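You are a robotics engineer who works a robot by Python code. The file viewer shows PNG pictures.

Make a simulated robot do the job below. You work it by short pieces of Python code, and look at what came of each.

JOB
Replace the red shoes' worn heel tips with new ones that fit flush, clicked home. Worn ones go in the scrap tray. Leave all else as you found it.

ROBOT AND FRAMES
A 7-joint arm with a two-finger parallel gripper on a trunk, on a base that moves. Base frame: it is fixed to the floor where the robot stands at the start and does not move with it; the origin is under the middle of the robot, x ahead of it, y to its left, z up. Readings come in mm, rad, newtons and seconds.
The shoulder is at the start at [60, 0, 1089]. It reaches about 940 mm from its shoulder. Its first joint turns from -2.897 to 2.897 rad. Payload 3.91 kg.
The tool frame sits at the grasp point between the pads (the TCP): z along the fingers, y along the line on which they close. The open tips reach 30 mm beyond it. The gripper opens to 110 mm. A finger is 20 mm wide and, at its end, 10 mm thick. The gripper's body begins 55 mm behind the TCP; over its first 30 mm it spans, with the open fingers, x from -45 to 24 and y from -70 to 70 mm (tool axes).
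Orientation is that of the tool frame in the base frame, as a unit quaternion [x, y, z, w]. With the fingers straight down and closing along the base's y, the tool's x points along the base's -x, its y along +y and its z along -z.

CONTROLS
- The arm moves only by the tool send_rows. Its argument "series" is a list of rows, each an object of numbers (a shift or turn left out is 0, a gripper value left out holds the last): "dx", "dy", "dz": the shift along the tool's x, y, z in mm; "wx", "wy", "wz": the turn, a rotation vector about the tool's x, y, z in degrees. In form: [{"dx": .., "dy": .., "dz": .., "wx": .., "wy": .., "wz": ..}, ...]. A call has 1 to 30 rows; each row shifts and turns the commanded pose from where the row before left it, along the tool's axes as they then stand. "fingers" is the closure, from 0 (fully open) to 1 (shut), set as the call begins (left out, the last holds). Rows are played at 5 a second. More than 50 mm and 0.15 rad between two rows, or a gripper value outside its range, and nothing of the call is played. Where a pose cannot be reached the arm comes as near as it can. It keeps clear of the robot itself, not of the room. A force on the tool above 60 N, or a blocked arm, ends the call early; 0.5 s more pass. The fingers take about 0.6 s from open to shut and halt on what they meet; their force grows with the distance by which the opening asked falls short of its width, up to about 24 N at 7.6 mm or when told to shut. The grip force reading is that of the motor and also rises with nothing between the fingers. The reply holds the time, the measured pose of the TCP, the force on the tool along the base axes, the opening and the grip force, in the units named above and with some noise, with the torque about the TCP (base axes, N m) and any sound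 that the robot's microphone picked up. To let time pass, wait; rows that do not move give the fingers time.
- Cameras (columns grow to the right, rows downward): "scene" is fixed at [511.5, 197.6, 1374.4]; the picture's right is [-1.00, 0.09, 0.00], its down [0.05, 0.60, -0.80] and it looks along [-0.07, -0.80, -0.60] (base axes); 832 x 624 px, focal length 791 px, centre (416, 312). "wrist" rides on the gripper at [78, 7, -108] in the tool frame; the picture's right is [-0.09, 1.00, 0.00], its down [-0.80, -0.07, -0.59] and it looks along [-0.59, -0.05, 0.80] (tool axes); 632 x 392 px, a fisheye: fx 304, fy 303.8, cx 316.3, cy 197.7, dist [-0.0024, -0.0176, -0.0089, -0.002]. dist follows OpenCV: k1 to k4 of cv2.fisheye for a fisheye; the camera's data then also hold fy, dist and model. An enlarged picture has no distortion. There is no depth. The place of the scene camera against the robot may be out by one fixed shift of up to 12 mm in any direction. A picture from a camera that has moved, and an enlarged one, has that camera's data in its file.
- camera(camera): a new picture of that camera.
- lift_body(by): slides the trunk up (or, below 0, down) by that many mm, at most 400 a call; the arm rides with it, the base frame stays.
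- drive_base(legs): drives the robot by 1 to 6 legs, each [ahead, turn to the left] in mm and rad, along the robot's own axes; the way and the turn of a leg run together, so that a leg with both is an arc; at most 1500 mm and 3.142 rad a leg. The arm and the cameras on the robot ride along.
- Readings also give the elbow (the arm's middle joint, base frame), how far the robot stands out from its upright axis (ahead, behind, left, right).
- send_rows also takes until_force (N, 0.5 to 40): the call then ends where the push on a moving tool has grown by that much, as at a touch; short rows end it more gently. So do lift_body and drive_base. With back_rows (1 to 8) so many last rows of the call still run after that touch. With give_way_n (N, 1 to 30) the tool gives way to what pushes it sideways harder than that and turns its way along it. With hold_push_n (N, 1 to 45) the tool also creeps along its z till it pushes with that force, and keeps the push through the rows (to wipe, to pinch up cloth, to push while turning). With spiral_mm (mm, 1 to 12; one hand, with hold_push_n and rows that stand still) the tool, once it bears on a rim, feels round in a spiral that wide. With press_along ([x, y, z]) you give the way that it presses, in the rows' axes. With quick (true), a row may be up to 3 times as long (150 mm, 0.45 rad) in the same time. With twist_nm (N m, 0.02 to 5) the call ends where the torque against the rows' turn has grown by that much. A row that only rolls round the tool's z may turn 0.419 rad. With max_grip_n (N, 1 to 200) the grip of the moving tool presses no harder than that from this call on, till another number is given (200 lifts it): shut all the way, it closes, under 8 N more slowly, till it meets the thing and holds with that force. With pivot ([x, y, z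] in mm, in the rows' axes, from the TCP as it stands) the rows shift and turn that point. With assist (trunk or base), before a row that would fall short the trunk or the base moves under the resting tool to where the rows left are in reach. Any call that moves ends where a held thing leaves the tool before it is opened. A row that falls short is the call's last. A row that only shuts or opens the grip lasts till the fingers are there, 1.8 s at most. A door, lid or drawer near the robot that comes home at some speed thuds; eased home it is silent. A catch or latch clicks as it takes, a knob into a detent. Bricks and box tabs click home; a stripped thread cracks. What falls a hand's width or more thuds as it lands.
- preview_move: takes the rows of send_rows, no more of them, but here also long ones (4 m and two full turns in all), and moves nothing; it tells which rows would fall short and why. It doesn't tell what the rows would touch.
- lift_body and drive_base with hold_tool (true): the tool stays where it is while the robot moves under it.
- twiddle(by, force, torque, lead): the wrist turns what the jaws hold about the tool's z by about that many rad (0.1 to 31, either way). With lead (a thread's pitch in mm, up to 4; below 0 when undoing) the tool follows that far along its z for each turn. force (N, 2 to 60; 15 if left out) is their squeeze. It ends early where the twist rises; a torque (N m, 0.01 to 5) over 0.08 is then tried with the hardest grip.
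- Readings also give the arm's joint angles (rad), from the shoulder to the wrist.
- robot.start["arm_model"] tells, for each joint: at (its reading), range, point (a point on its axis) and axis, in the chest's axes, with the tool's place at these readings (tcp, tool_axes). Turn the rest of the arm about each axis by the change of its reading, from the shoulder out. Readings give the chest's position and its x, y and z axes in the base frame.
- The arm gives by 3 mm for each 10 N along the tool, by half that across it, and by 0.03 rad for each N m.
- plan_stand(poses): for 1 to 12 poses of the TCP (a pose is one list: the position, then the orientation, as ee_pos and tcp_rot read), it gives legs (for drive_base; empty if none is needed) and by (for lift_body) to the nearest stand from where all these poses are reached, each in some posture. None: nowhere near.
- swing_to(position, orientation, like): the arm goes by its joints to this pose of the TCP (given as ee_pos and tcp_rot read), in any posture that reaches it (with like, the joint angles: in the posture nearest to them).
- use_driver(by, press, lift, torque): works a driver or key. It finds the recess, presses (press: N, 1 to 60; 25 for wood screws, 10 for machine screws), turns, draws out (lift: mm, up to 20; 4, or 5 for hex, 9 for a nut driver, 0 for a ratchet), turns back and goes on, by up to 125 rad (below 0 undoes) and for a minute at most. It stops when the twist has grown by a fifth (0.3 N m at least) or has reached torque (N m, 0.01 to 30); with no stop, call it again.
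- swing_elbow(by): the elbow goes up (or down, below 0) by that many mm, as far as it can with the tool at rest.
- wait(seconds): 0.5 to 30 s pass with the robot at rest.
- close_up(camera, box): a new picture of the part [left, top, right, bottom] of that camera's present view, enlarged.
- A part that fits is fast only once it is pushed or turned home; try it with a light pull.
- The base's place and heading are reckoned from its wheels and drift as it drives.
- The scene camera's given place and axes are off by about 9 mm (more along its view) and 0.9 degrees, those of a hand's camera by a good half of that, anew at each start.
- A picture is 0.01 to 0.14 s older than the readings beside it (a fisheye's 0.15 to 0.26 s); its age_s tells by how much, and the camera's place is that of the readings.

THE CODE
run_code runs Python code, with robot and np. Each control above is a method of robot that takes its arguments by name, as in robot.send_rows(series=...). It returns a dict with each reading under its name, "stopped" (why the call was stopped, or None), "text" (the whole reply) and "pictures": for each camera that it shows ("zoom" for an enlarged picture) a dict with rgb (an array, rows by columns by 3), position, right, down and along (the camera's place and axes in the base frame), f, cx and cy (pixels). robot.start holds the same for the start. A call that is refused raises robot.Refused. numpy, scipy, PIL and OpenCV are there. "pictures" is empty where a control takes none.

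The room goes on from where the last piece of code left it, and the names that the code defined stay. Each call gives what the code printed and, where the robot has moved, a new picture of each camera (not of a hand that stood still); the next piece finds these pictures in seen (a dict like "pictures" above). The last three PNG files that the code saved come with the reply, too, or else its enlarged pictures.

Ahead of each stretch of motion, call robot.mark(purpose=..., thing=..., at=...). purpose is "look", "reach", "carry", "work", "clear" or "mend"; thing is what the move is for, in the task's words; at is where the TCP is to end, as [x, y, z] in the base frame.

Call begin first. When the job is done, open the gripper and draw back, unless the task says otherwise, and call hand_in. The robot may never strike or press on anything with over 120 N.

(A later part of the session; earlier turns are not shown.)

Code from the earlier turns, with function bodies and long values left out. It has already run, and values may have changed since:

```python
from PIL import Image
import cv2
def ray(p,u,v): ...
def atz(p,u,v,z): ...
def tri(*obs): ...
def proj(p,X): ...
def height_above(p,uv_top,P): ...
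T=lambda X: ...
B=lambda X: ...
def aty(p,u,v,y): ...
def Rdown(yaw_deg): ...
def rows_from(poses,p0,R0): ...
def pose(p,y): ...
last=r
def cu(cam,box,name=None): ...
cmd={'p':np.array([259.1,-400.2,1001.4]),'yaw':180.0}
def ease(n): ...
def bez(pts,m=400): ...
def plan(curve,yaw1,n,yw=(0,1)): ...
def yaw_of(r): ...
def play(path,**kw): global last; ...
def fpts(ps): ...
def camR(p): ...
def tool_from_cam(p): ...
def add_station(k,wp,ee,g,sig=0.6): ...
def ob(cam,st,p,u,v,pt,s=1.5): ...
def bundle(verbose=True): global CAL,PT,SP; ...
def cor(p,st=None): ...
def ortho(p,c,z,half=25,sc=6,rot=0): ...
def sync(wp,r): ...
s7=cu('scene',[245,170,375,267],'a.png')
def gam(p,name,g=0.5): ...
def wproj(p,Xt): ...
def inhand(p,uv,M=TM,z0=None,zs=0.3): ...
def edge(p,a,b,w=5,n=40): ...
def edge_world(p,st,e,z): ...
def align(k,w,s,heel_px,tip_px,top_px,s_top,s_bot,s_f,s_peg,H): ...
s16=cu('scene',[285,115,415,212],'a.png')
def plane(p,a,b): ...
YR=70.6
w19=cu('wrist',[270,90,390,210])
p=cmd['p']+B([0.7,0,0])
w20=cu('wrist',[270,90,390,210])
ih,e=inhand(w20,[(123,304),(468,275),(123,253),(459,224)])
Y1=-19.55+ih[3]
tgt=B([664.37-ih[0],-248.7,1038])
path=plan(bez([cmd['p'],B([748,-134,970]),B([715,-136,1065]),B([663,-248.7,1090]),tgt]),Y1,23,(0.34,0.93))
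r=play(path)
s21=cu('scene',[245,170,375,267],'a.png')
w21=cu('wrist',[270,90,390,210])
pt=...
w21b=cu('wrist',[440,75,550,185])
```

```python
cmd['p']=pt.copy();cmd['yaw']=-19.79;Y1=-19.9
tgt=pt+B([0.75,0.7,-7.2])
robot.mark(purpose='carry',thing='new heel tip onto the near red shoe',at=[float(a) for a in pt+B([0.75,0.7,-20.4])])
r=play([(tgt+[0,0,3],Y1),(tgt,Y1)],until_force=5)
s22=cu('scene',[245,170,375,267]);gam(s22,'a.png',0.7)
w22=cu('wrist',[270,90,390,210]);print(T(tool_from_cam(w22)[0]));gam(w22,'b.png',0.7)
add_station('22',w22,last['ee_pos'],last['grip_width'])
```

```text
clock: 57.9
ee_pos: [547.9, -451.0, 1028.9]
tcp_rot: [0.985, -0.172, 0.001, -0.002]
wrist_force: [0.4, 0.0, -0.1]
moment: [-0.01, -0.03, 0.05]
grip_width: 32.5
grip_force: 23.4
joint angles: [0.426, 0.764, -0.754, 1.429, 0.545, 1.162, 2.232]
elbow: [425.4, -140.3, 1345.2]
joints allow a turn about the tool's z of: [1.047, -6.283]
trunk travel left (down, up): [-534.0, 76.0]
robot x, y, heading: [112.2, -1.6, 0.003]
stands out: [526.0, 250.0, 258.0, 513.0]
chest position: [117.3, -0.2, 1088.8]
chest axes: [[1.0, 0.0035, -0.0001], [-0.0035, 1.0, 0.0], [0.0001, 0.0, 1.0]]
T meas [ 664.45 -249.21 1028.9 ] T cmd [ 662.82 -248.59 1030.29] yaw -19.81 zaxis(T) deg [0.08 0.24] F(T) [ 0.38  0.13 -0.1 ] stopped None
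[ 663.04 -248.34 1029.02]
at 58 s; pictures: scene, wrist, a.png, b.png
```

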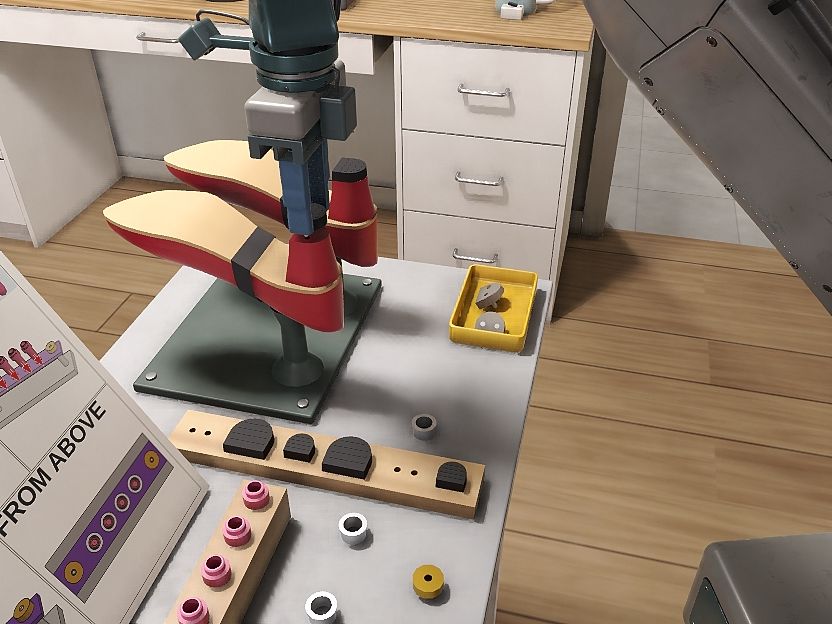

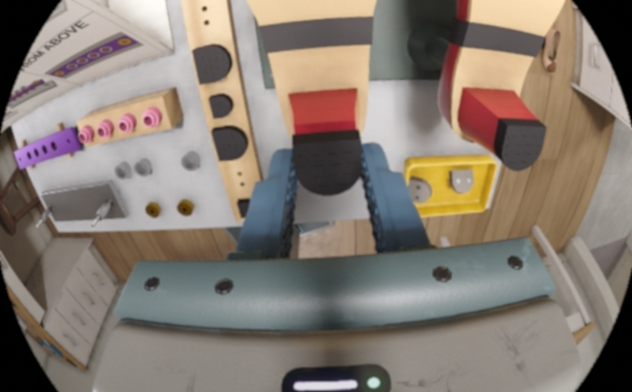

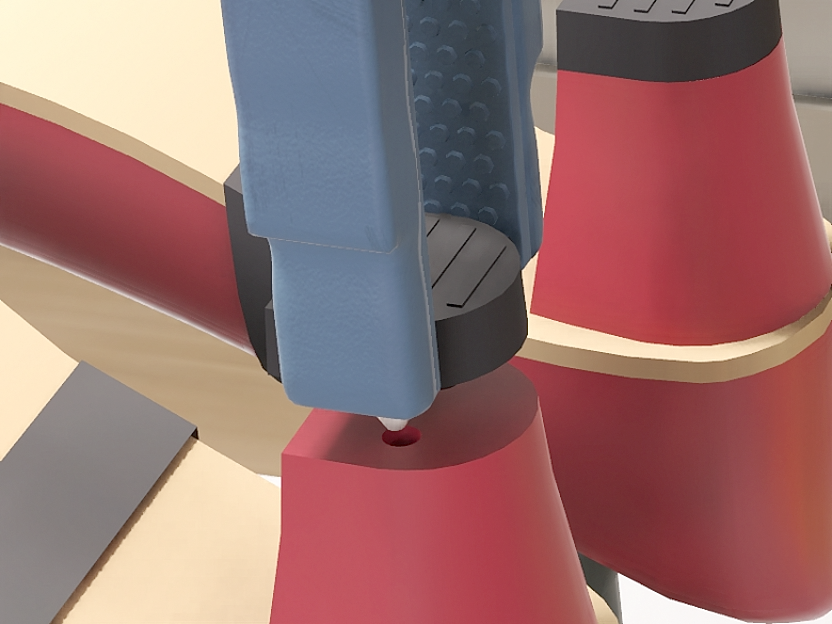

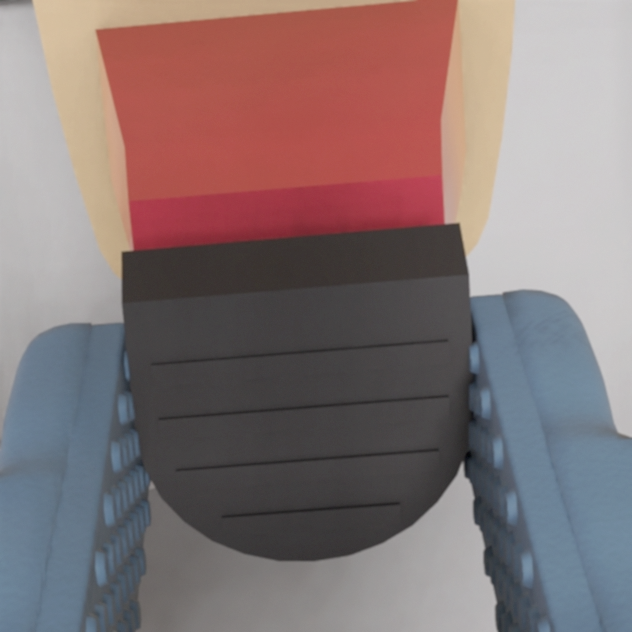

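```python
pt=align('22',w22,s22,((130,202),(442,176)),((123,252),(459,223)),((123,303),(468,274)),(265,307),(267,374),(440,390),(394,427),'H1')
off=PT['H1C']-PT['N22c'];print('off',T(off))
if np.hypot(*off[:2])<1.2:
    cmd['p']=pt.copy();lat=np.r_[off[:2]*0.8,0]
    dd=np.cumsum([1,2,2,2,2,2,1.5,1.5,1.3,1.2,1.2,1.2,1.1,1])
    robot.mark(purpose='work',thing='press the new heel tip home on the near red shoe',at=[float(a) for a in pt+off])
    r=play([(pt+lat-[0,0,d],Y1) for d in dd],until_force=26)
    s23=cu('scene',[245,170,375,267]);gam(s23,'a.png',0.7)
    w23=cu('wrist',[270,90,390,210]);print(T(tool_from_cam(w23)[0]));gam(w23,'b.png',0.7)
```

```text
[ 663.25 -248.73 1029.85] -19.717307036244318 [  0.12  -0.03 -57.3 ]
N22a [ 679.75 -233.14 1008.7 ] [ 16.23 -15.84  21.18]
N22c [ 680.23 -232.45  998.17] [ 16.68 -16.53  31.71]
H1A [ 679.23 -232.81  995.48] [ 15.68 -16.17  34.4 ]
H1C [ 679.74 -232.28  984.89] [ 16.16 -16.71  44.99]
H1h1 [ 664.55 -240.61  985.  ] [ 1.1  -8.16 44.85]
heel (array([ 679.67, -248.65,  984.89]), np.float64(32.75877676113758), np.float64(-0.6261453211553751))
tip (array([ 680.04, -248.91,  998.17]), np.float64(32.83548993166135), np.float64(-0.3651475121968068))
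top (array([ 679.58, -249.07, 1008.7 ]), np.float64(31.817033235020173), np.float64(-0.4151855572978501))
peg [ 665.55 -240.63  986.48]
off [ -0.49   0.17 -13.28]
clock: 60.9
ee_pos: [547.9, -450.7, 1017.7]
tcp_rot: [0.985, -0.173, 0.0, -0.001]
wrist_force: [0.2, 3.4, 15.6]
moment: [0.07, -0.04, 0.13]
grip_width: 32.3
grip_force: 24.2
joint angles: [0.433, 0.782, -0.745, 1.438, 0.557, 1.138, 2.225]
elbow: [427.8, -143.1, 1341.0]
joints allow a turn about the tool's z of: [1.047, -6.283]
trunk travel left (down, up): [-534.0, 76.0]
robot x, y, heading: [112.2, -1.6, 0.003]
stands out: [525.0, 250.0, 258.0, 513.0]
chest position: [116.3, 1.5, 1089.5]
chest axes: [[1.0, 0.0037, 0.0007], [-0.0037, 1.0, -0.0012], [-0.0007, 0.0012, 1.0]]
heard: snap
T meas [ 664.35 -248.93 1017.7 ] T cmd [ 662.86 -248.59 1008.85] yaw -19.92 zaxis(T) deg [-0.02  0.11] F(T) [-0.91  3.28 15.6 ] stopped None
[ 662.52 -249.48 1016.75]
at 61 s; pictures: scene, wrist, a.png, b.png
```

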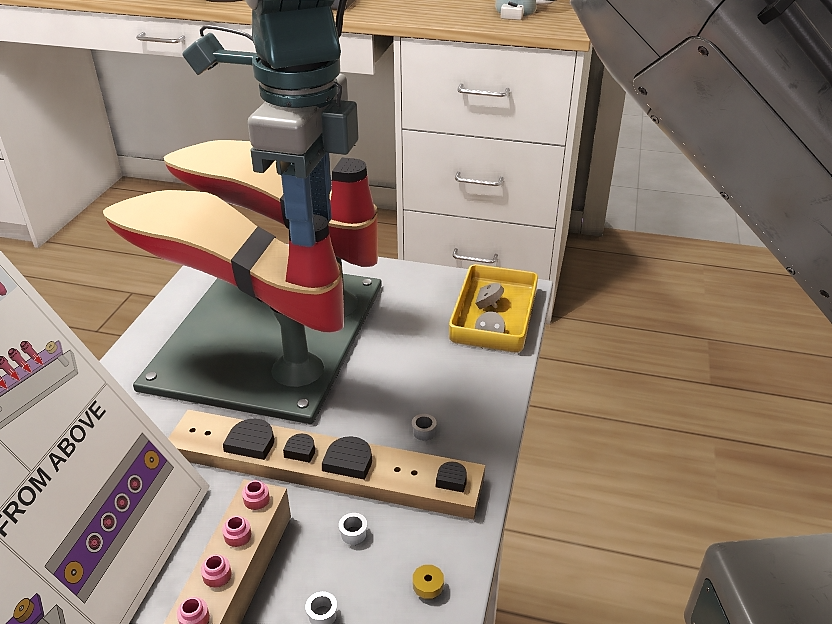

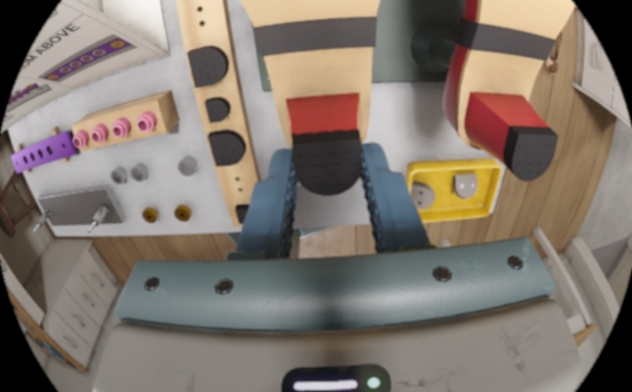

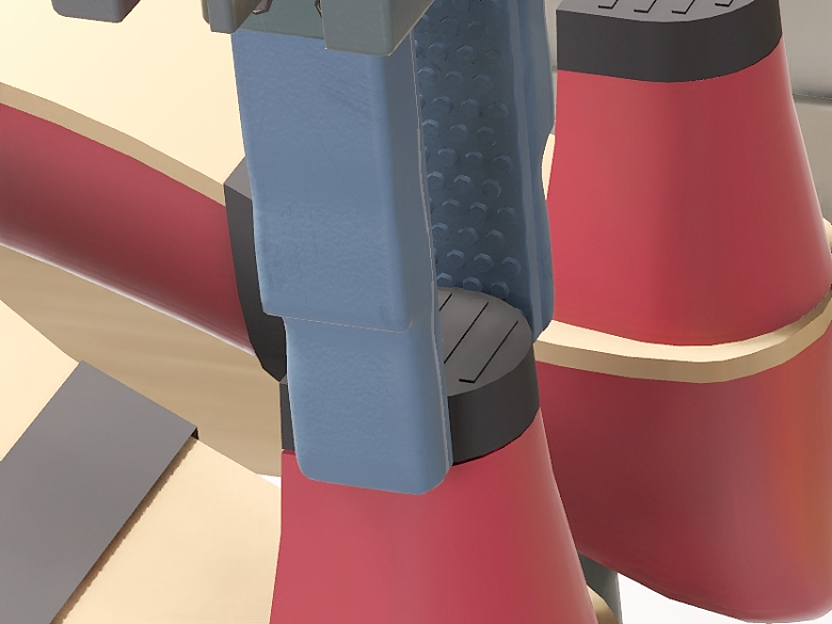

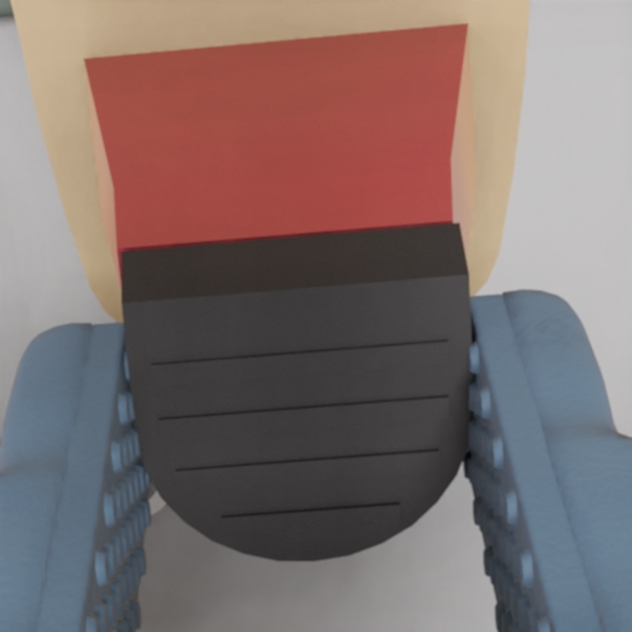

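```python
p=cmd['p'].copy()
robot.mark(purpose='work',thing='check the new heel tip on the near red shoe with a light pull',at=[float(a) for a in p+[0,0,10.3]])
r=play([(p+[0,0,h],Y1) for h in (4,7,9,10.3)])
s24=cu('scene',[245,170,375,267]);gam(s24,'a.png',0.7)
w24=cu('wrist',[270,90,390,210]);print(T(tool_from_cam(w24)[0]));gam(w24,'b.png',0.7)
```

```text
clock: 61.9
ee_pos: [548.1, -450.8, 1017.7]
tcp_rot: [0.985, -0.174, -0.002, -0.001]
wrist_force: [0.1, 2.5, -3.3]
moment: [-0.04, -0.06, 0.13]
grip_width: 32.3
grip_force: 24.1
joint angles: [0.431, 0.782, -0.747, 1.438, 0.553, 1.143, 2.229]
elbow: [430.0, -143.8, 1338.2]
joints allow a turn about the tool's z of: [1.047, -6.283]
trunk travel left (down, up): [-534.0, 76.0]
robot x, y, heading: [112.1, -1.6, 0.003]
stands out: [526.0, 250.0, 258.0, 514.0]
chest position: [117.0, 0.2, 1089.1]
chest axes: [[1.0, 0.0034, -0.0002], [-0.0034, 1.0, -0.0001], [0.0002, 0.0001, 1.0]]
T meas [ 664.57 -248.96 1017.7 ] T cmd [ 662.86 -248.59 1019.15] yaw -20.04 zaxis(T) deg [-0.24  0.08] F(T) [-0.72  2.4  -3.3 ] stopped None
[ 661.77 -249.91 1016.89]
at 62 s; pictures: scene, wrist, a.png, b.png
```

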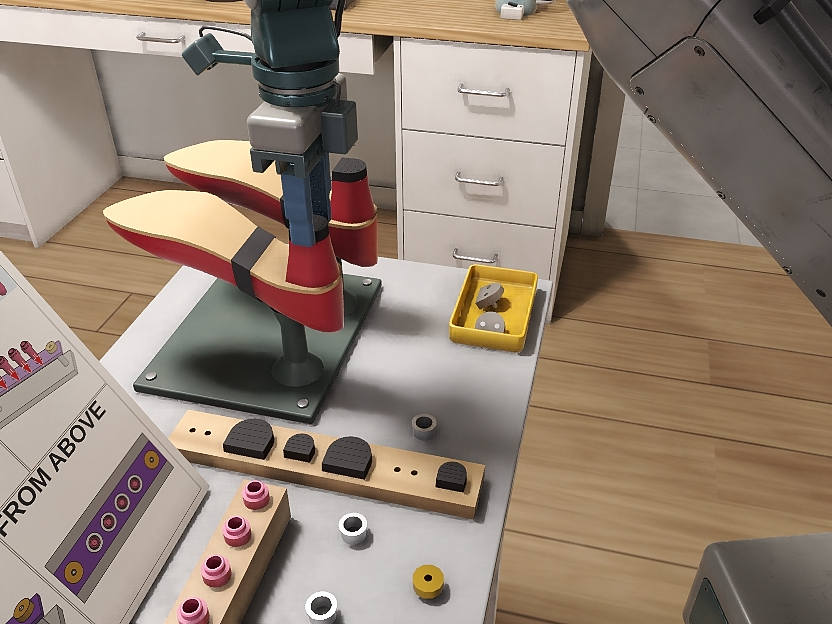

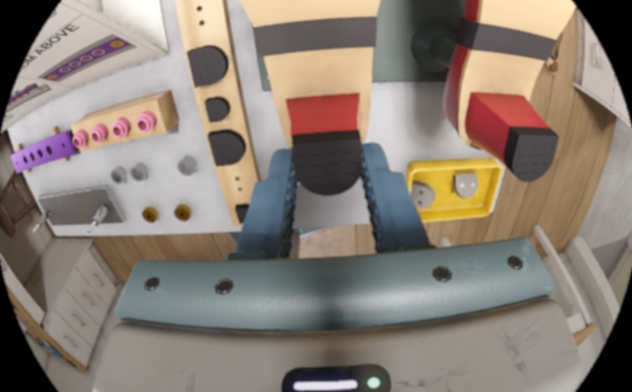

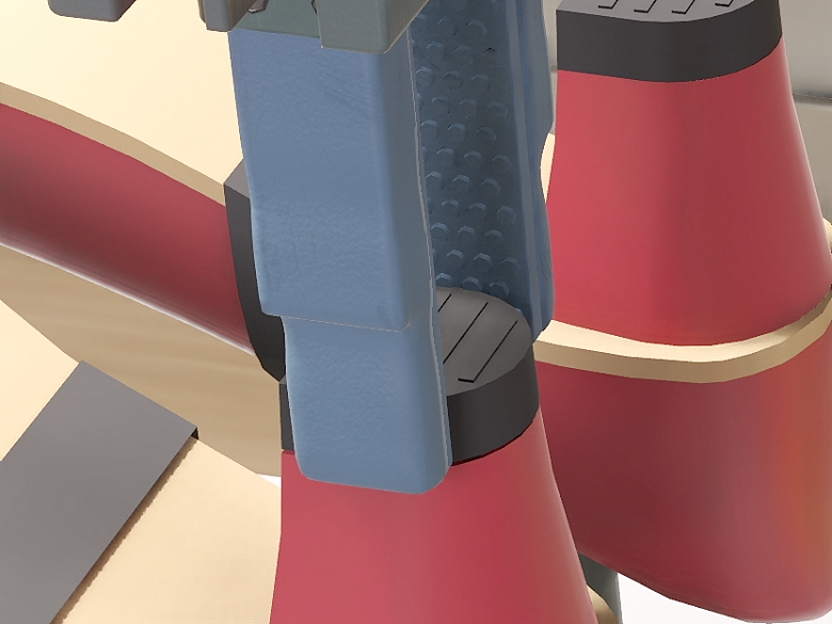

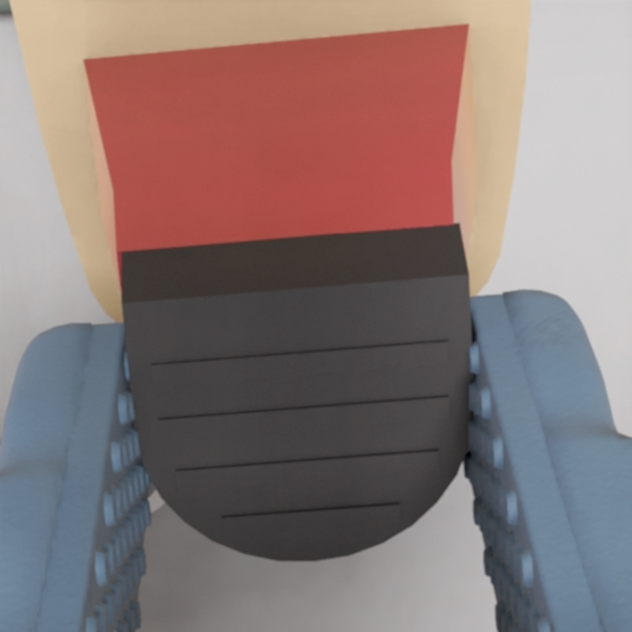

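```python
p=cmd['p']+B([0,1.3,0.6]);Y1=-19.45
r=play([(p,Y1)])
s25=cu('scene',[245,170,375,267]);gam(s25,'a.png',0.7)
w25=cu('wrist',[270,90,390,210]);print(T(tool_from_cam(w25)[0]));gam(w25,'b.png',0.7)
```

```text
clock: 62.4
ee_pos: [548.1, -450.8, 1017.8]
tcp_rot: [0.985, -0.17, -0.003, -0.001]
wrist_force: [-0.4, 2.2, -7.1]
moment: [-0.04, 0.02, -0.04]
grip_width: 32.3
grip_force: 24.2
joint angles: [0.429, 0.78, -0.747, 1.44, 0.55, 1.143, 2.224]
elbow: [427.6, -140.9, 1339.0]
joints allow a turn about the tool's z of: [1.047, -6.283]
trunk travel left (down, up): [-534.0, 76.0]
robot x, y, heading: [112.2, -1.6, 0.003]
stands out: [527.0, 250.0, 258.0, 514.0]
chest position: [117.2, -0.3, 1089.2]
chest axes: [[1.0, 0.0033, -0.0004], [-0.0033, 1.0, 0.0004], [0.0004, -0.0004, 1.0]]
T meas [ 664.57 -248.96 1017.8 ] T cmd [ 662.86 -247.29 1019.75] yaw -19.58 zaxis(T) deg [-0.36  0.06] F(T) [-1.09  1.95 -7.1 ] stopped None
[ 663.42 -248.86 1017.45]
at 62 s; pictures: scene, wrist, a.png, b.png
```

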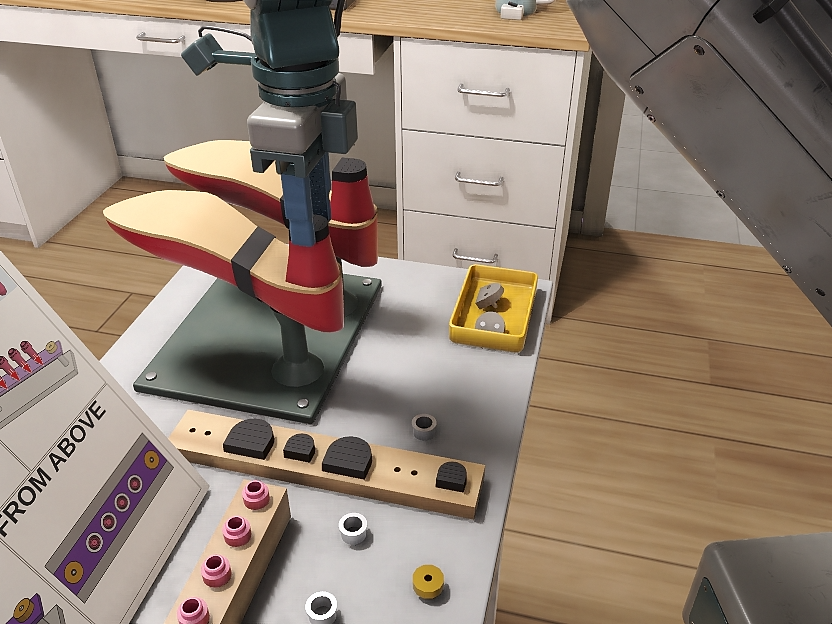

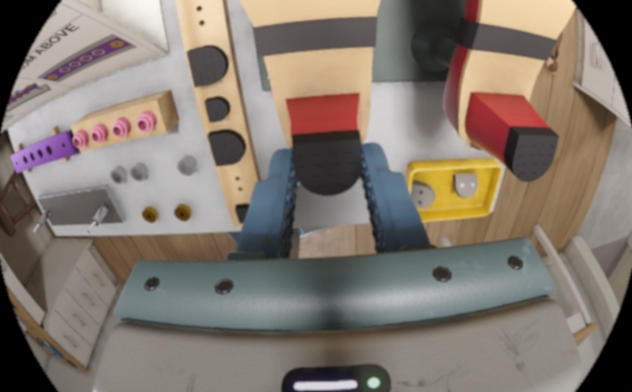

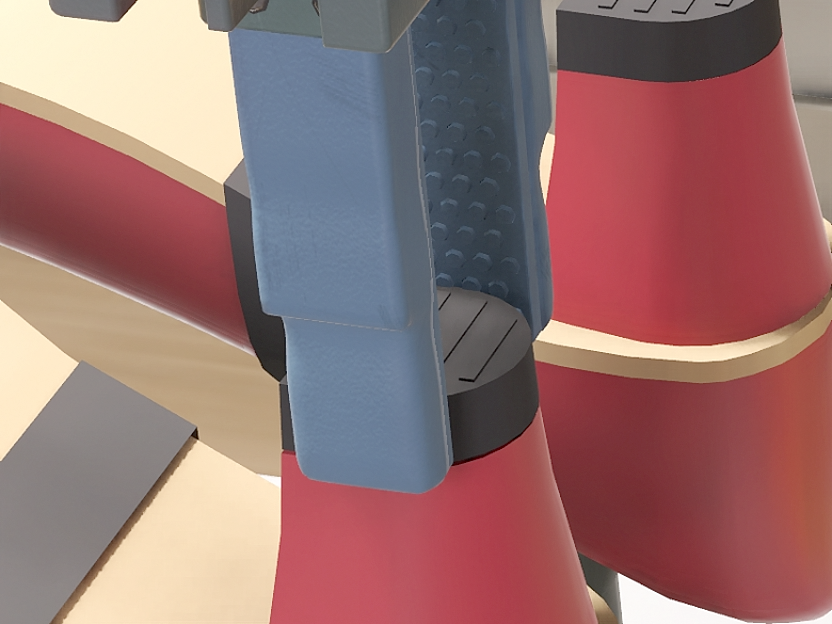

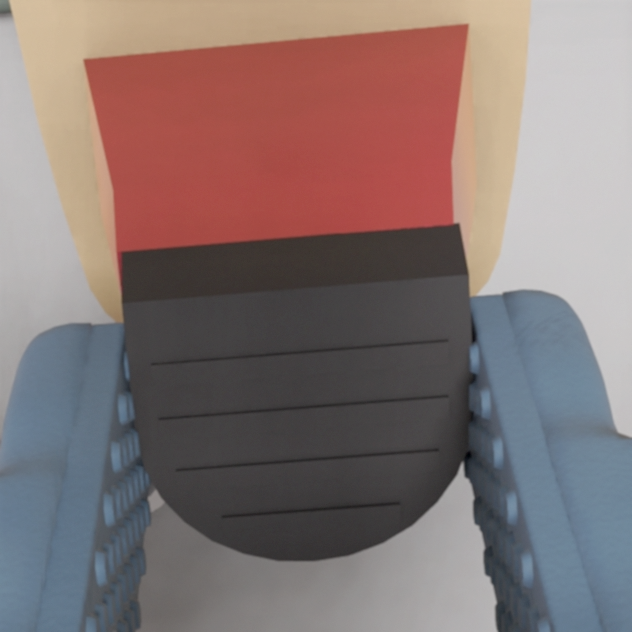

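```python
robot.mark(purpose='clear',thing='let go of the fitted heel tip on the near red shoe',at=[float(a) for a in B([590,-250,1110])])
r=play([(cmd['p'],Y1)],fingers=0.45)
s26=cu('scene',[245,170,375,267]);gam(s26,'a.png',0.7)
w26=cu('wrist',[270,90,390,210]);gam(w26,'b.png',0.7)
```

```text
clock: 63.3
ee_pos: [548.2, -450.9, 1018.0]
tcp_rot: [0.986, -0.169, -0.002, -0.001]
wrist_force: [0.1, -0.1, -0.5]
mean force: [-0.07, 0.29, -0.33]
moment: [0.0, 0.02, 0.05]
grip_width: 60.5
grip_force: 0.1
joint angles: [0.431, 0.78, -0.745, 1.438, 0.552, 1.141, 2.222]
elbow: [428.2, -144.8, 1339.0]
joints allow a turn about the tool's z of: [1.047, -6.283]
trunk travel left (down, up): [-534.0, 76.0]
robot x, y, heading: [112.2, -1.6, 0.003]
stands out: [527.0, 250.0, 258.0, 514.0]
chest position: [116.8, 0.1, 1089.3]
chest axes: [[1.0, 0.0034, -0.0001], [-0.0034, 1.0, 0.0001], [0.0001, -0.0001, 1.0]]
T meas [ 664.7  -249.02 1018.  ] T cmd [ 662.86 -247.29 1019.75] yaw -19.45 zaxis(T) deg [-0.24  0.08] F(T) [ 0.13 -0.06 -0.5 ] stopped None
at 63 s; pictures: scene, wrist, a.png, b.png
```

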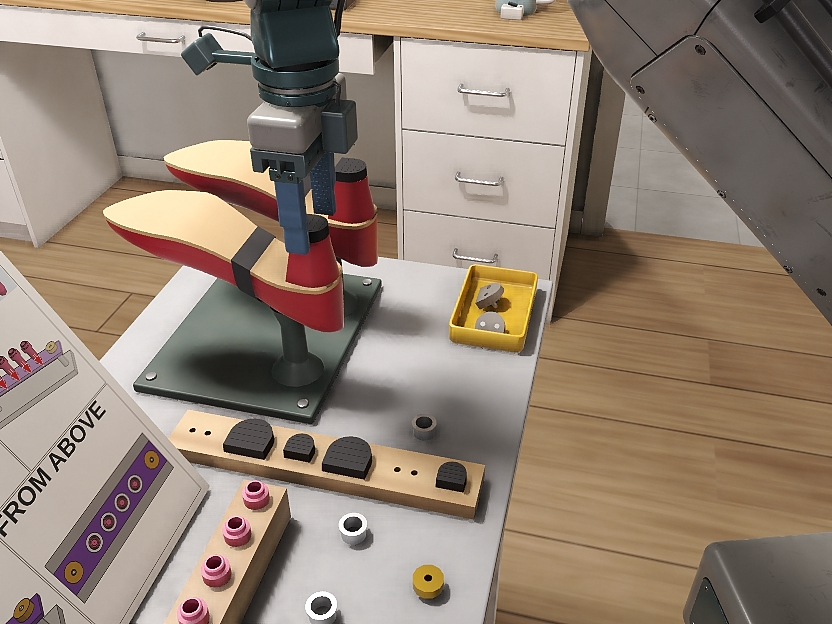

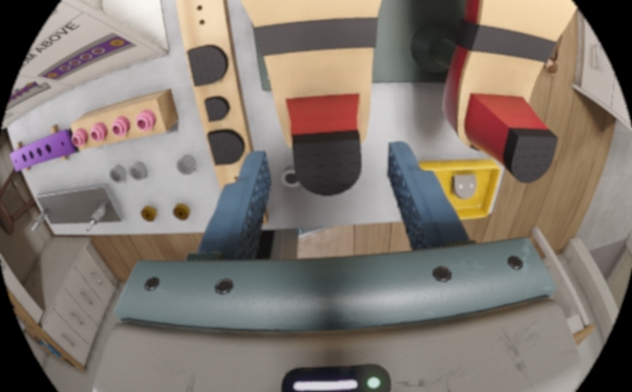

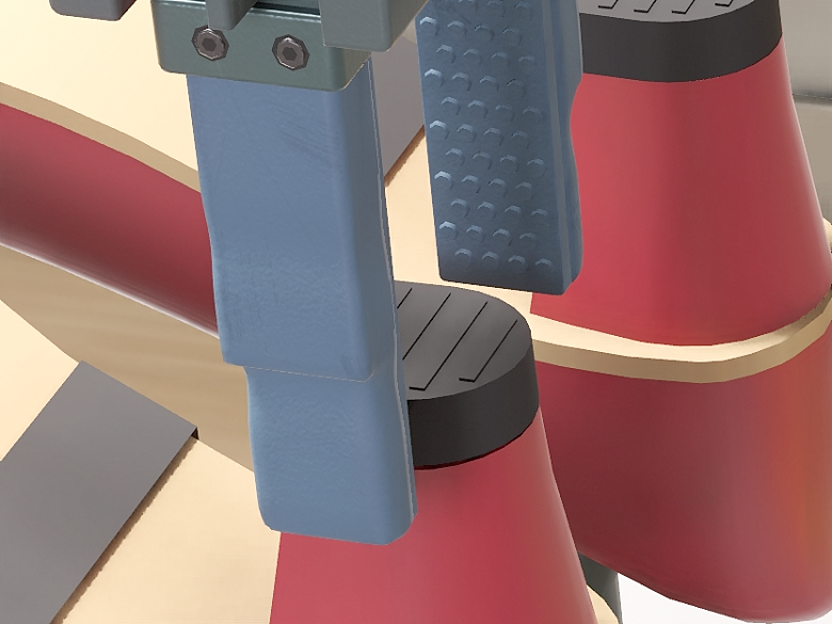

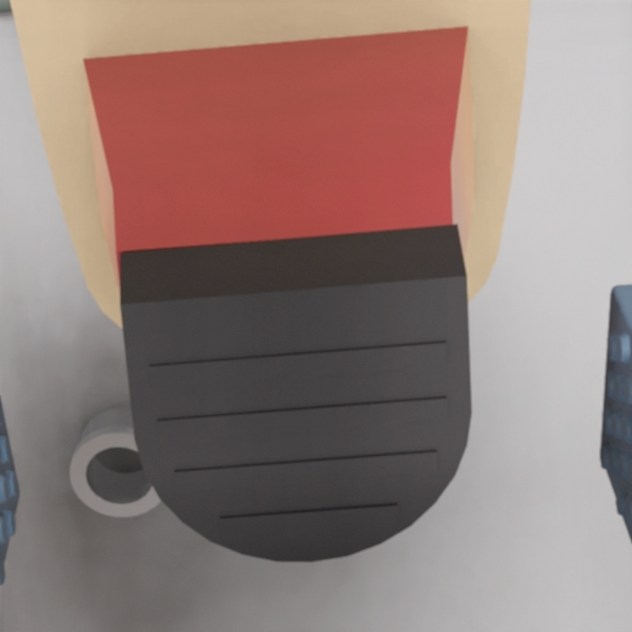

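```python
def crop(p,u,v,h=25,sc=6,g=0.5):
    im=p['rgb'][v-h*2:v+h*2,u-h:u+h];im=(255*(im/255.)**g).astype(np.uint8)
    im=cv2.resize(im,None,fx=sc,fy=sc,interpolation=cv2.INTER_CUBIC);return im
def mark(im,p,u,v,X,h=25,sc=6):
    for q in proj(cor(p),X):
        cv2.drawMarker(im,(int(round((q[0]-(u-h))*sc)),int(round((q[1]-(v-2*h))*sc))),(0,255,0),cv2.MARKER_CROSS,10,1)
    return im
X1=[PT['H1A'],PT['H1C']];X2=[PT['H2A'],PT['H2C']]
print(proj(cor(s25),X1),proj(cor(s16),X2))
Image.fromarray(np.hstack([mark(crop(s23,285,418),s23,285,418,X1),mark(crop(s25,285,418),s25,285,418,X1),mark(crop(s7,285,418),s7,285,418,X1),mark(crop(s16,305,392),s16,305,392,X2)])).save('a.png')
```

```text
[[278.14 389.42]
 [280.94 454.64]] [[299.89 360.78]
 [299.91 421.12]]
at 63 s; pictures: a.png
```

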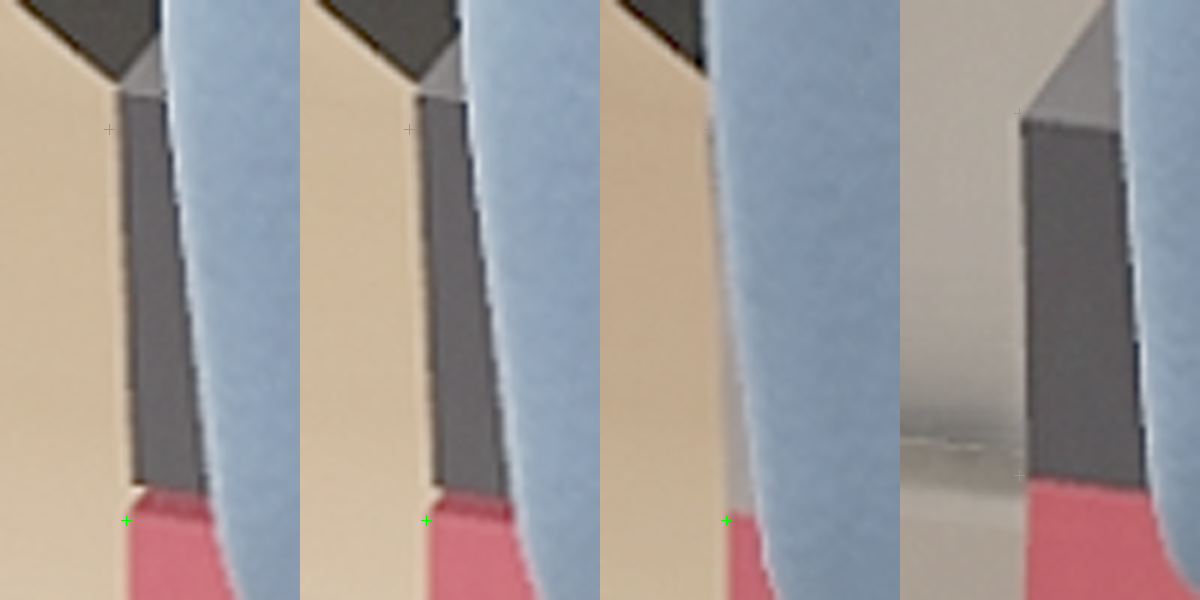

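```python
sync(w26,last);p=cmd['p']+B([0,0.5,0])
robot.mark(purpose='work',thing='press the new heel tip fully home on the near red shoe',at=[float(a) for a in p-[0,0,0.6]])
r=play([(p,Y1)],fingers=1.0)
if 31.5<r['grip_width']<34:
    dd=np.cumsum([2.5,2.5,2.5,2,2,1.5,1.5,1.5,1])
    r=play([(p+B([0,0.1*d,-d]),Y1) for d in dd],until_force=30)
s27=cu('scene',[245,170,375,267]);gam(s27,'a.png',0.7)
w27=cu('wrist',[270,90,390,210]);gam(w27,'b.png',0.7)
Image.fromarray(np.hstack([mark(crop(s25,285,418),s25,285,418,X1),mark(crop(s27,285,418),s27,285,418,X1)])).save('c.png')
```

```text
clock: 64.3
ee_pos: [547.2, -450.4, 1018.8]
tcp_rot: [0.986, -0.169, -0.002, 0.0]
wrist_force: [-0.2, -2.1, 0.5]
moment: [-0.03, -0.01, 0.0]
grip_width: 32.0
grip_force: 23.9
joint angles: [0.426, 0.777, -0.747, 1.442, 0.55, 1.141, 2.224]
elbow: [425.9, -141.1, 1337.1]
joints allow a turn about the tool's z of: [1.047, -6.283]
trunk travel left (down, up): [-534.0, 76.0]
robot x, y, heading: [112.2, -1.6, 0.003]
stands out: [527.0, 250.0, 258.0, 513.0]
chest position: [117.8, -1.3, 1089.7]
chest axes: [[1.0, 0.0032, -0.0001], [-0.0032, 1.0, 0.0005], [0.0001, -0.0005, 1.0]]
T meas [ 663.59 -248.87 1018.8 ] T cmd [ 664.01 -248.47 1017.83] yaw -19.45 zaxis(T) deg [-0.23 -0.04] F(T) [ 0.49 -2.05  0.5 ] stopped None
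clock: 66.4
ee_pos: [547.4, -450.5, 1017.6]
tcp_rot: [0.985, -0.171, 0.004, 0.006]
wrist_force: [-0.5, -4.3, 28.1]
moment: [-0.2, -0.1, 0.01]
grip_width: 32.6
grip_force: 24.3
joint angles: [0.424, 0.777, -0.747, 1.452, 0.555, 1.117, 2.22]
elbow: [425.8, -136.1, 1340.0]
joints allow a turn about the tool's z of: [1.047, -6.283]
trunk travel left (down, up): [-534.0, 76.0]
robot x, y, heading: [112.1, -1.6, 0.003]
stands out: [525.0, 250.0, 258.0, 512.0]
chest position: [115.9, 1.4, 1089.0]
chest axes: [[1.0, 0.0034, 0.0013], [-0.0034, 1.0, -0.0011], [-0.0013, 0.001, 1.0]]
T meas [ 663.81 -248.9  1017.6 ] T cmd [ 664.01 -246.77 1000.83] yaw -19.69 zaxis(T) deg [ 0.56 -0.61] F(T) [ 0.92 -4.23 28.1 ] stopped None
at 66 s; pictures: scene, wrist, a.png, b.png, c.png
```

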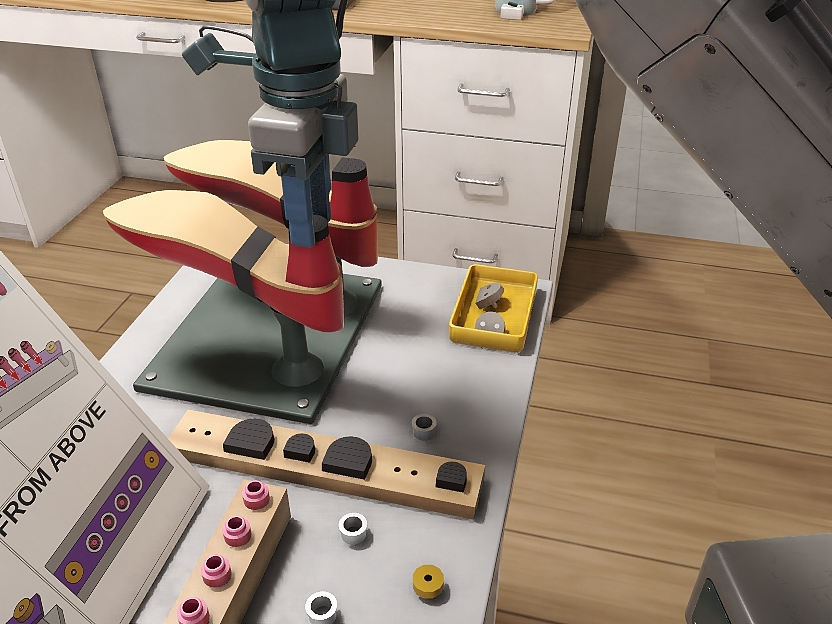

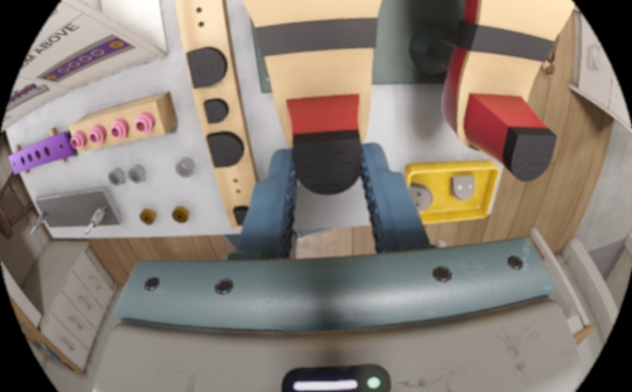

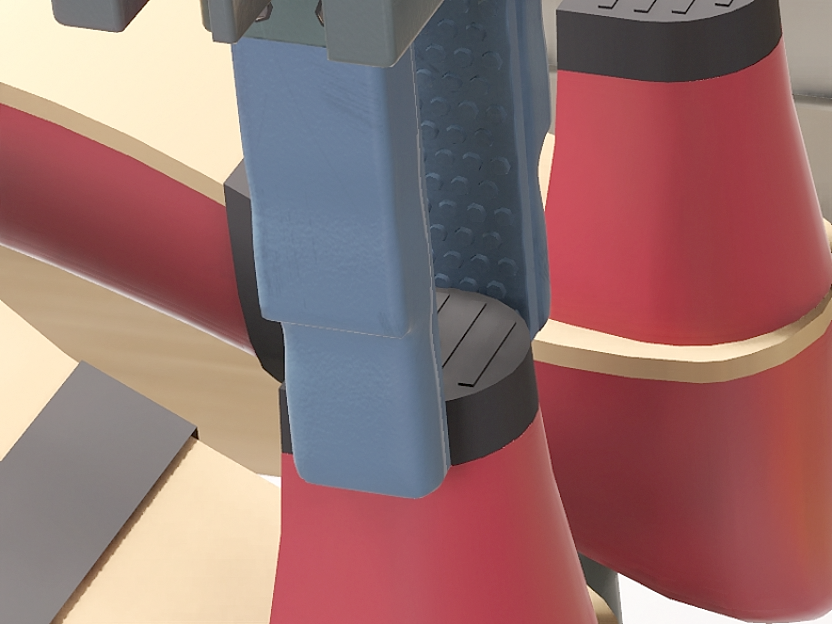

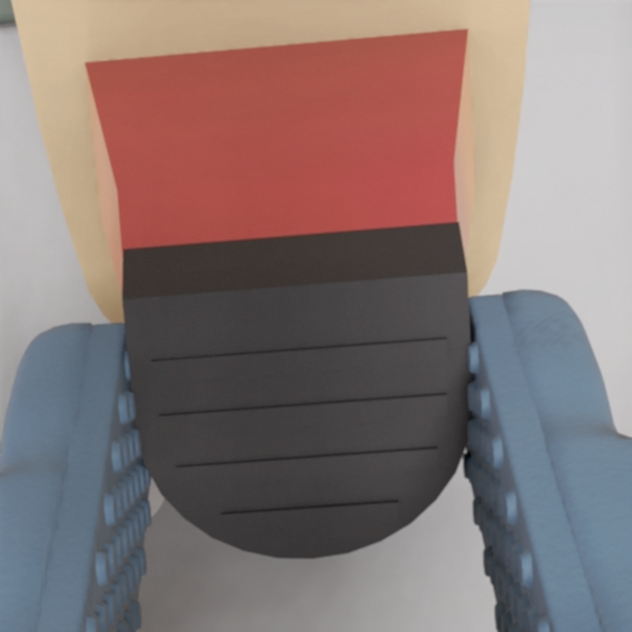

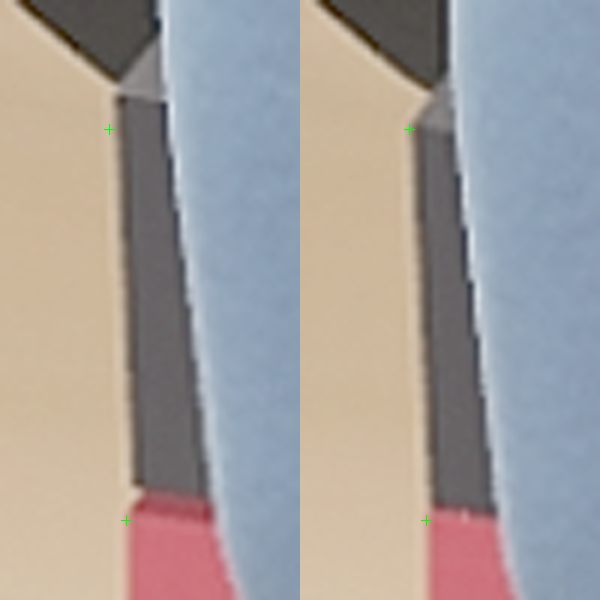

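```python
p=cmd['p'].copy()
robot.mark(purpose='work',thing='ease off the new heel tip on the near red shoe',at=[float(a) for a in p+B([0,-1.9,17])])
r=play([(p+B([0,-1.9*h/17,h]),Y1) for h in (6,11.5,15,17)])
s28=cu('scene',[245,170,375,267])
end=B([540,-250,1120])
if abs(r['wrist_force'][2])<8 and 'pop' not in r['text']:
    robot.mark(purpose='clear',thing='let go of the fitted heel tip and draw back',at=[float(a) for a in end])
    r=play([(cmd['p'],Y1)],fingers=0.55)
    p=cmd['p'].copy()
    r=play(plan(bez([p,p+[0,0,85],end]),Y1,9),fingers=0.0)
s29=cu('scene',[260,140,420,260],'a.png')
s30=cu('scene',[245,170,375,267])
Image.fromarray(np.hstack([mark(crop(q,285,418),q,285,418,X1) for q in (s27,s28,s30)])).save('b.png')
s31=cu('scene',[420,245,580,365],'c.png')
```

```text
clock: 67.4
ee_pos: [547.7, -450.8, 1017.7]
tcp_rot: [0.986, -0.169, 0.001, 0.002]
wrist_force: [0.4, -2.9, -1.4]
moment: [-0.16, -0.06, 0.0]
grip_width: 32.3
grip_force: 24.8
joint angles: [0.424, 0.775, -0.749, 1.449, 0.55, 1.133, 2.224]
elbow: [424.6, -139.0, 1342.2]
joints allow a turn about the tool's z of: [1.047, -6.283]
trunk travel left (down, up): [-534.0, 76.0]
robot x, y, heading: [112.2, -1.6, 0.003]
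stands out: [527.0, 250.0, 258.0, 513.0]
chest position: [116.7, -1.1, 1089.3]
chest axes: [[1.0, 0.0037, -0.0005], [-0.0037, 1.0, 0.0008], [0.0005, -0.0008, 1.0]]
T meas [ 664.19 -249.09 1017.7 ] T cmd [ 664.01 -248.67 1017.83] yaw -19.45 zaxis(T) deg [ 0.15 -0.21] F(T) [ 1.32 -2.61 -1.4 ] stopped None
clock: 68.3
ee_pos: [547.0, -449.8, 1018.8]
tcp_rot: [0.986, -0.169, 0.0, 0.002]
wrist_force: [0.2, 0.3, 0.0]
mean force: [0.7, -1.79, -3.66]
moment: [0.0, -0.01, -0.01]
grip_width: 49.2
grip_force: 0.1
joint angles: [0.422, 0.771, -0.75, 1.447, 0.546, 1.136, 2.224]
elbow: [426.6, -141.0, 1341.4]
joints allow a turn about the tool's z of: [1.047, -6.283]
trunk travel left (down, up): [-534.0, 76.0]
robot x, y, heading: [112.1, -1.6, 0.003]
stands out: [526.0, 250.0, 258.0, 512.0]
chest position: [116.4, -0.6, 1089.7]
chest axes: [[1.0, 0.0038, -0.0002], [-0.0038, 1.0, 0.0003], [0.0002, -0.0003, 1.0]]
T meas [ 663.21 -248.37 1018.8 ] T cmd [ 664.01 -248.67 1017.83] yaw -19.45 zaxis(T) deg [ 0.04 -0.23] F(T) [0.09 0.35 0.  ] stopped None
clock: 70.5
ee_pos: [428.3, -407.4, 1120.1]
tcp_rot: [0.986, -0.169, 0.0, 0.002]
wrist_force: [0.6, -0.5, -1.0]
moment: [0.0, 0.01, -0.01]
grip_width: 110.1
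grip_force: 0.0
joint angles: [0.326, 0.415, -0.904, 1.719, 0.347, 1.176, 2.161]
elbow: [334.7, -83.6, 1430.0]
joints allow a turn about the tool's z of: [1.396, -5.585]
trunk travel left (down, up): [-534.0, 76.0]
robot x, y, heading: [112.2, -1.6, 0.003]
stands out: [408.0, 250.0, 258.0, 478.0]
chest position: [117.4, 0.2, 1088.1]
chest axes: [[1.0, 0.0035, 0.0], [-0.0035, 1.0, 0.0001], [0.0, -0.0001, 1.0]]
T meas [ 537.17 -246.7  1120.1 ] T cmd [ 540. -250. 1120.] yaw -19.45 zaxis(T) deg [ 0.04 -0.23] F(T) [ 0.73 -0.28 -1.  ] stopped None
at 71 s; pictures: scene, wrist, a.png, b.png, c.png
```

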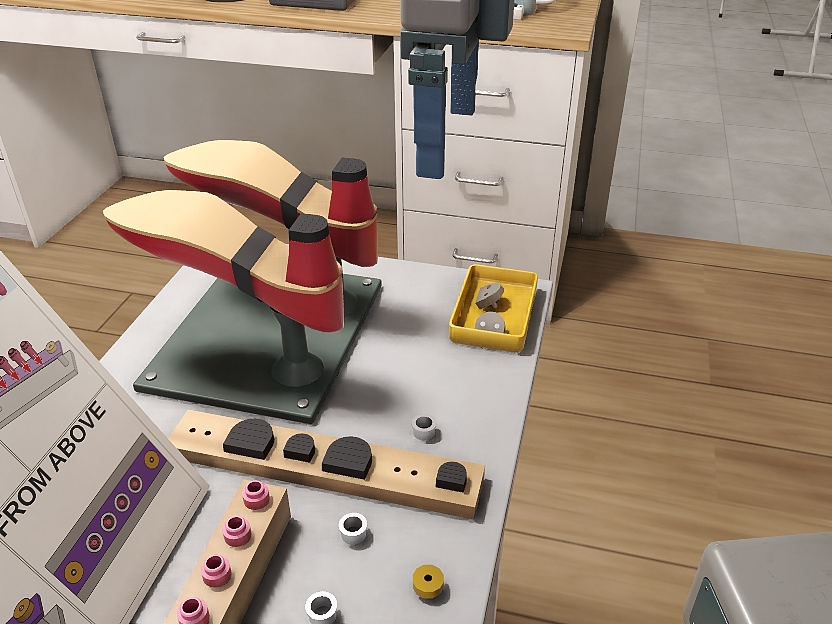

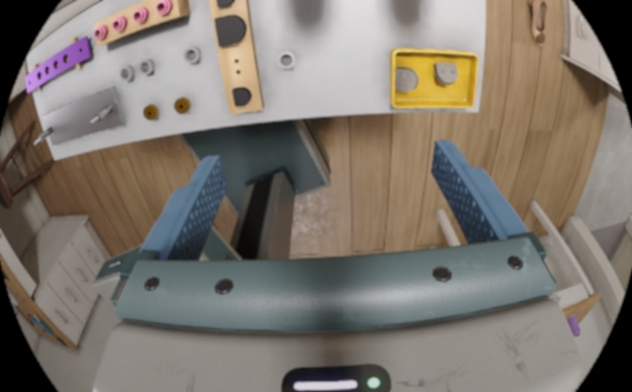

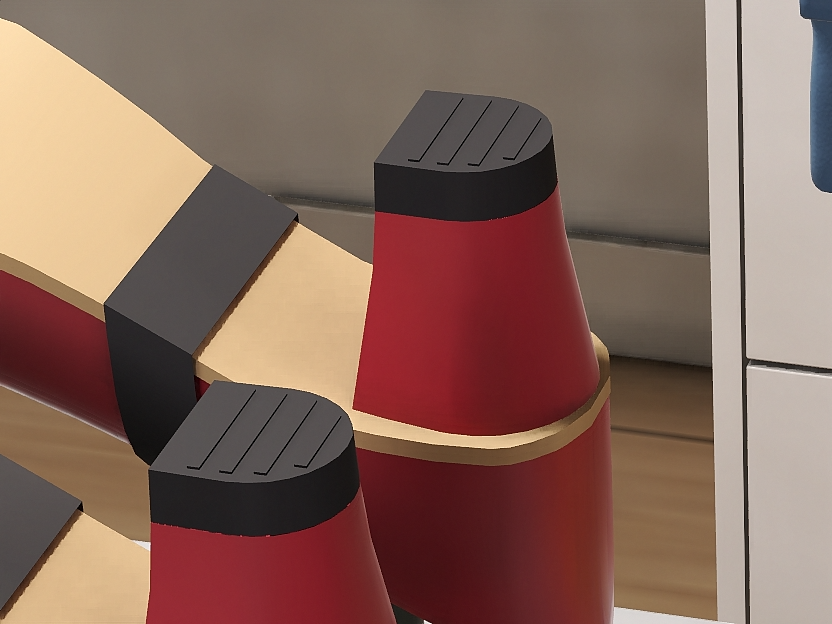

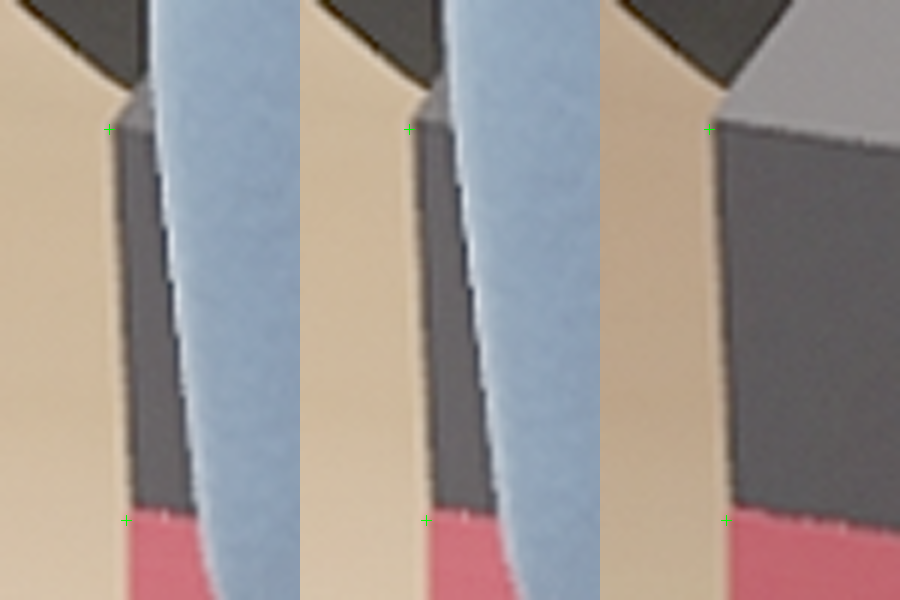

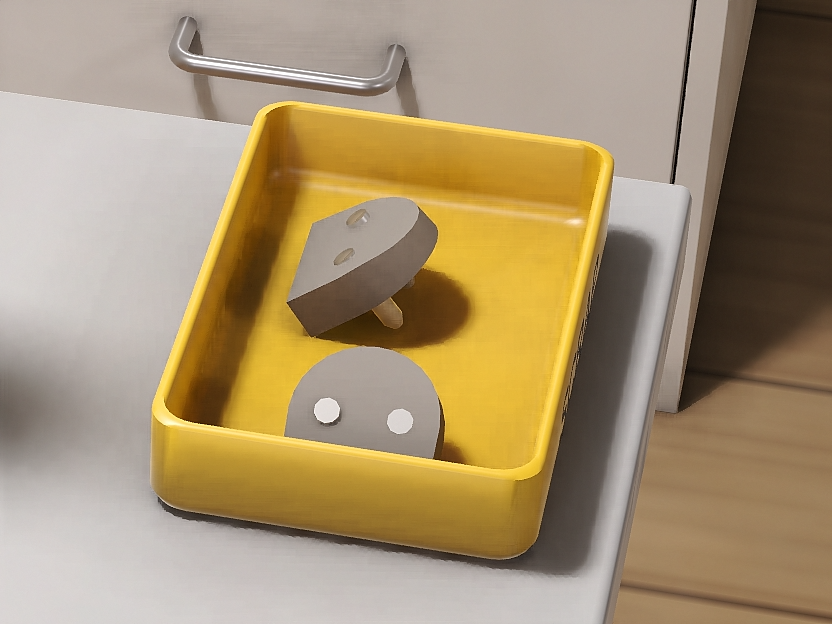

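Request:
hand_in()

```text
Handed in.
```

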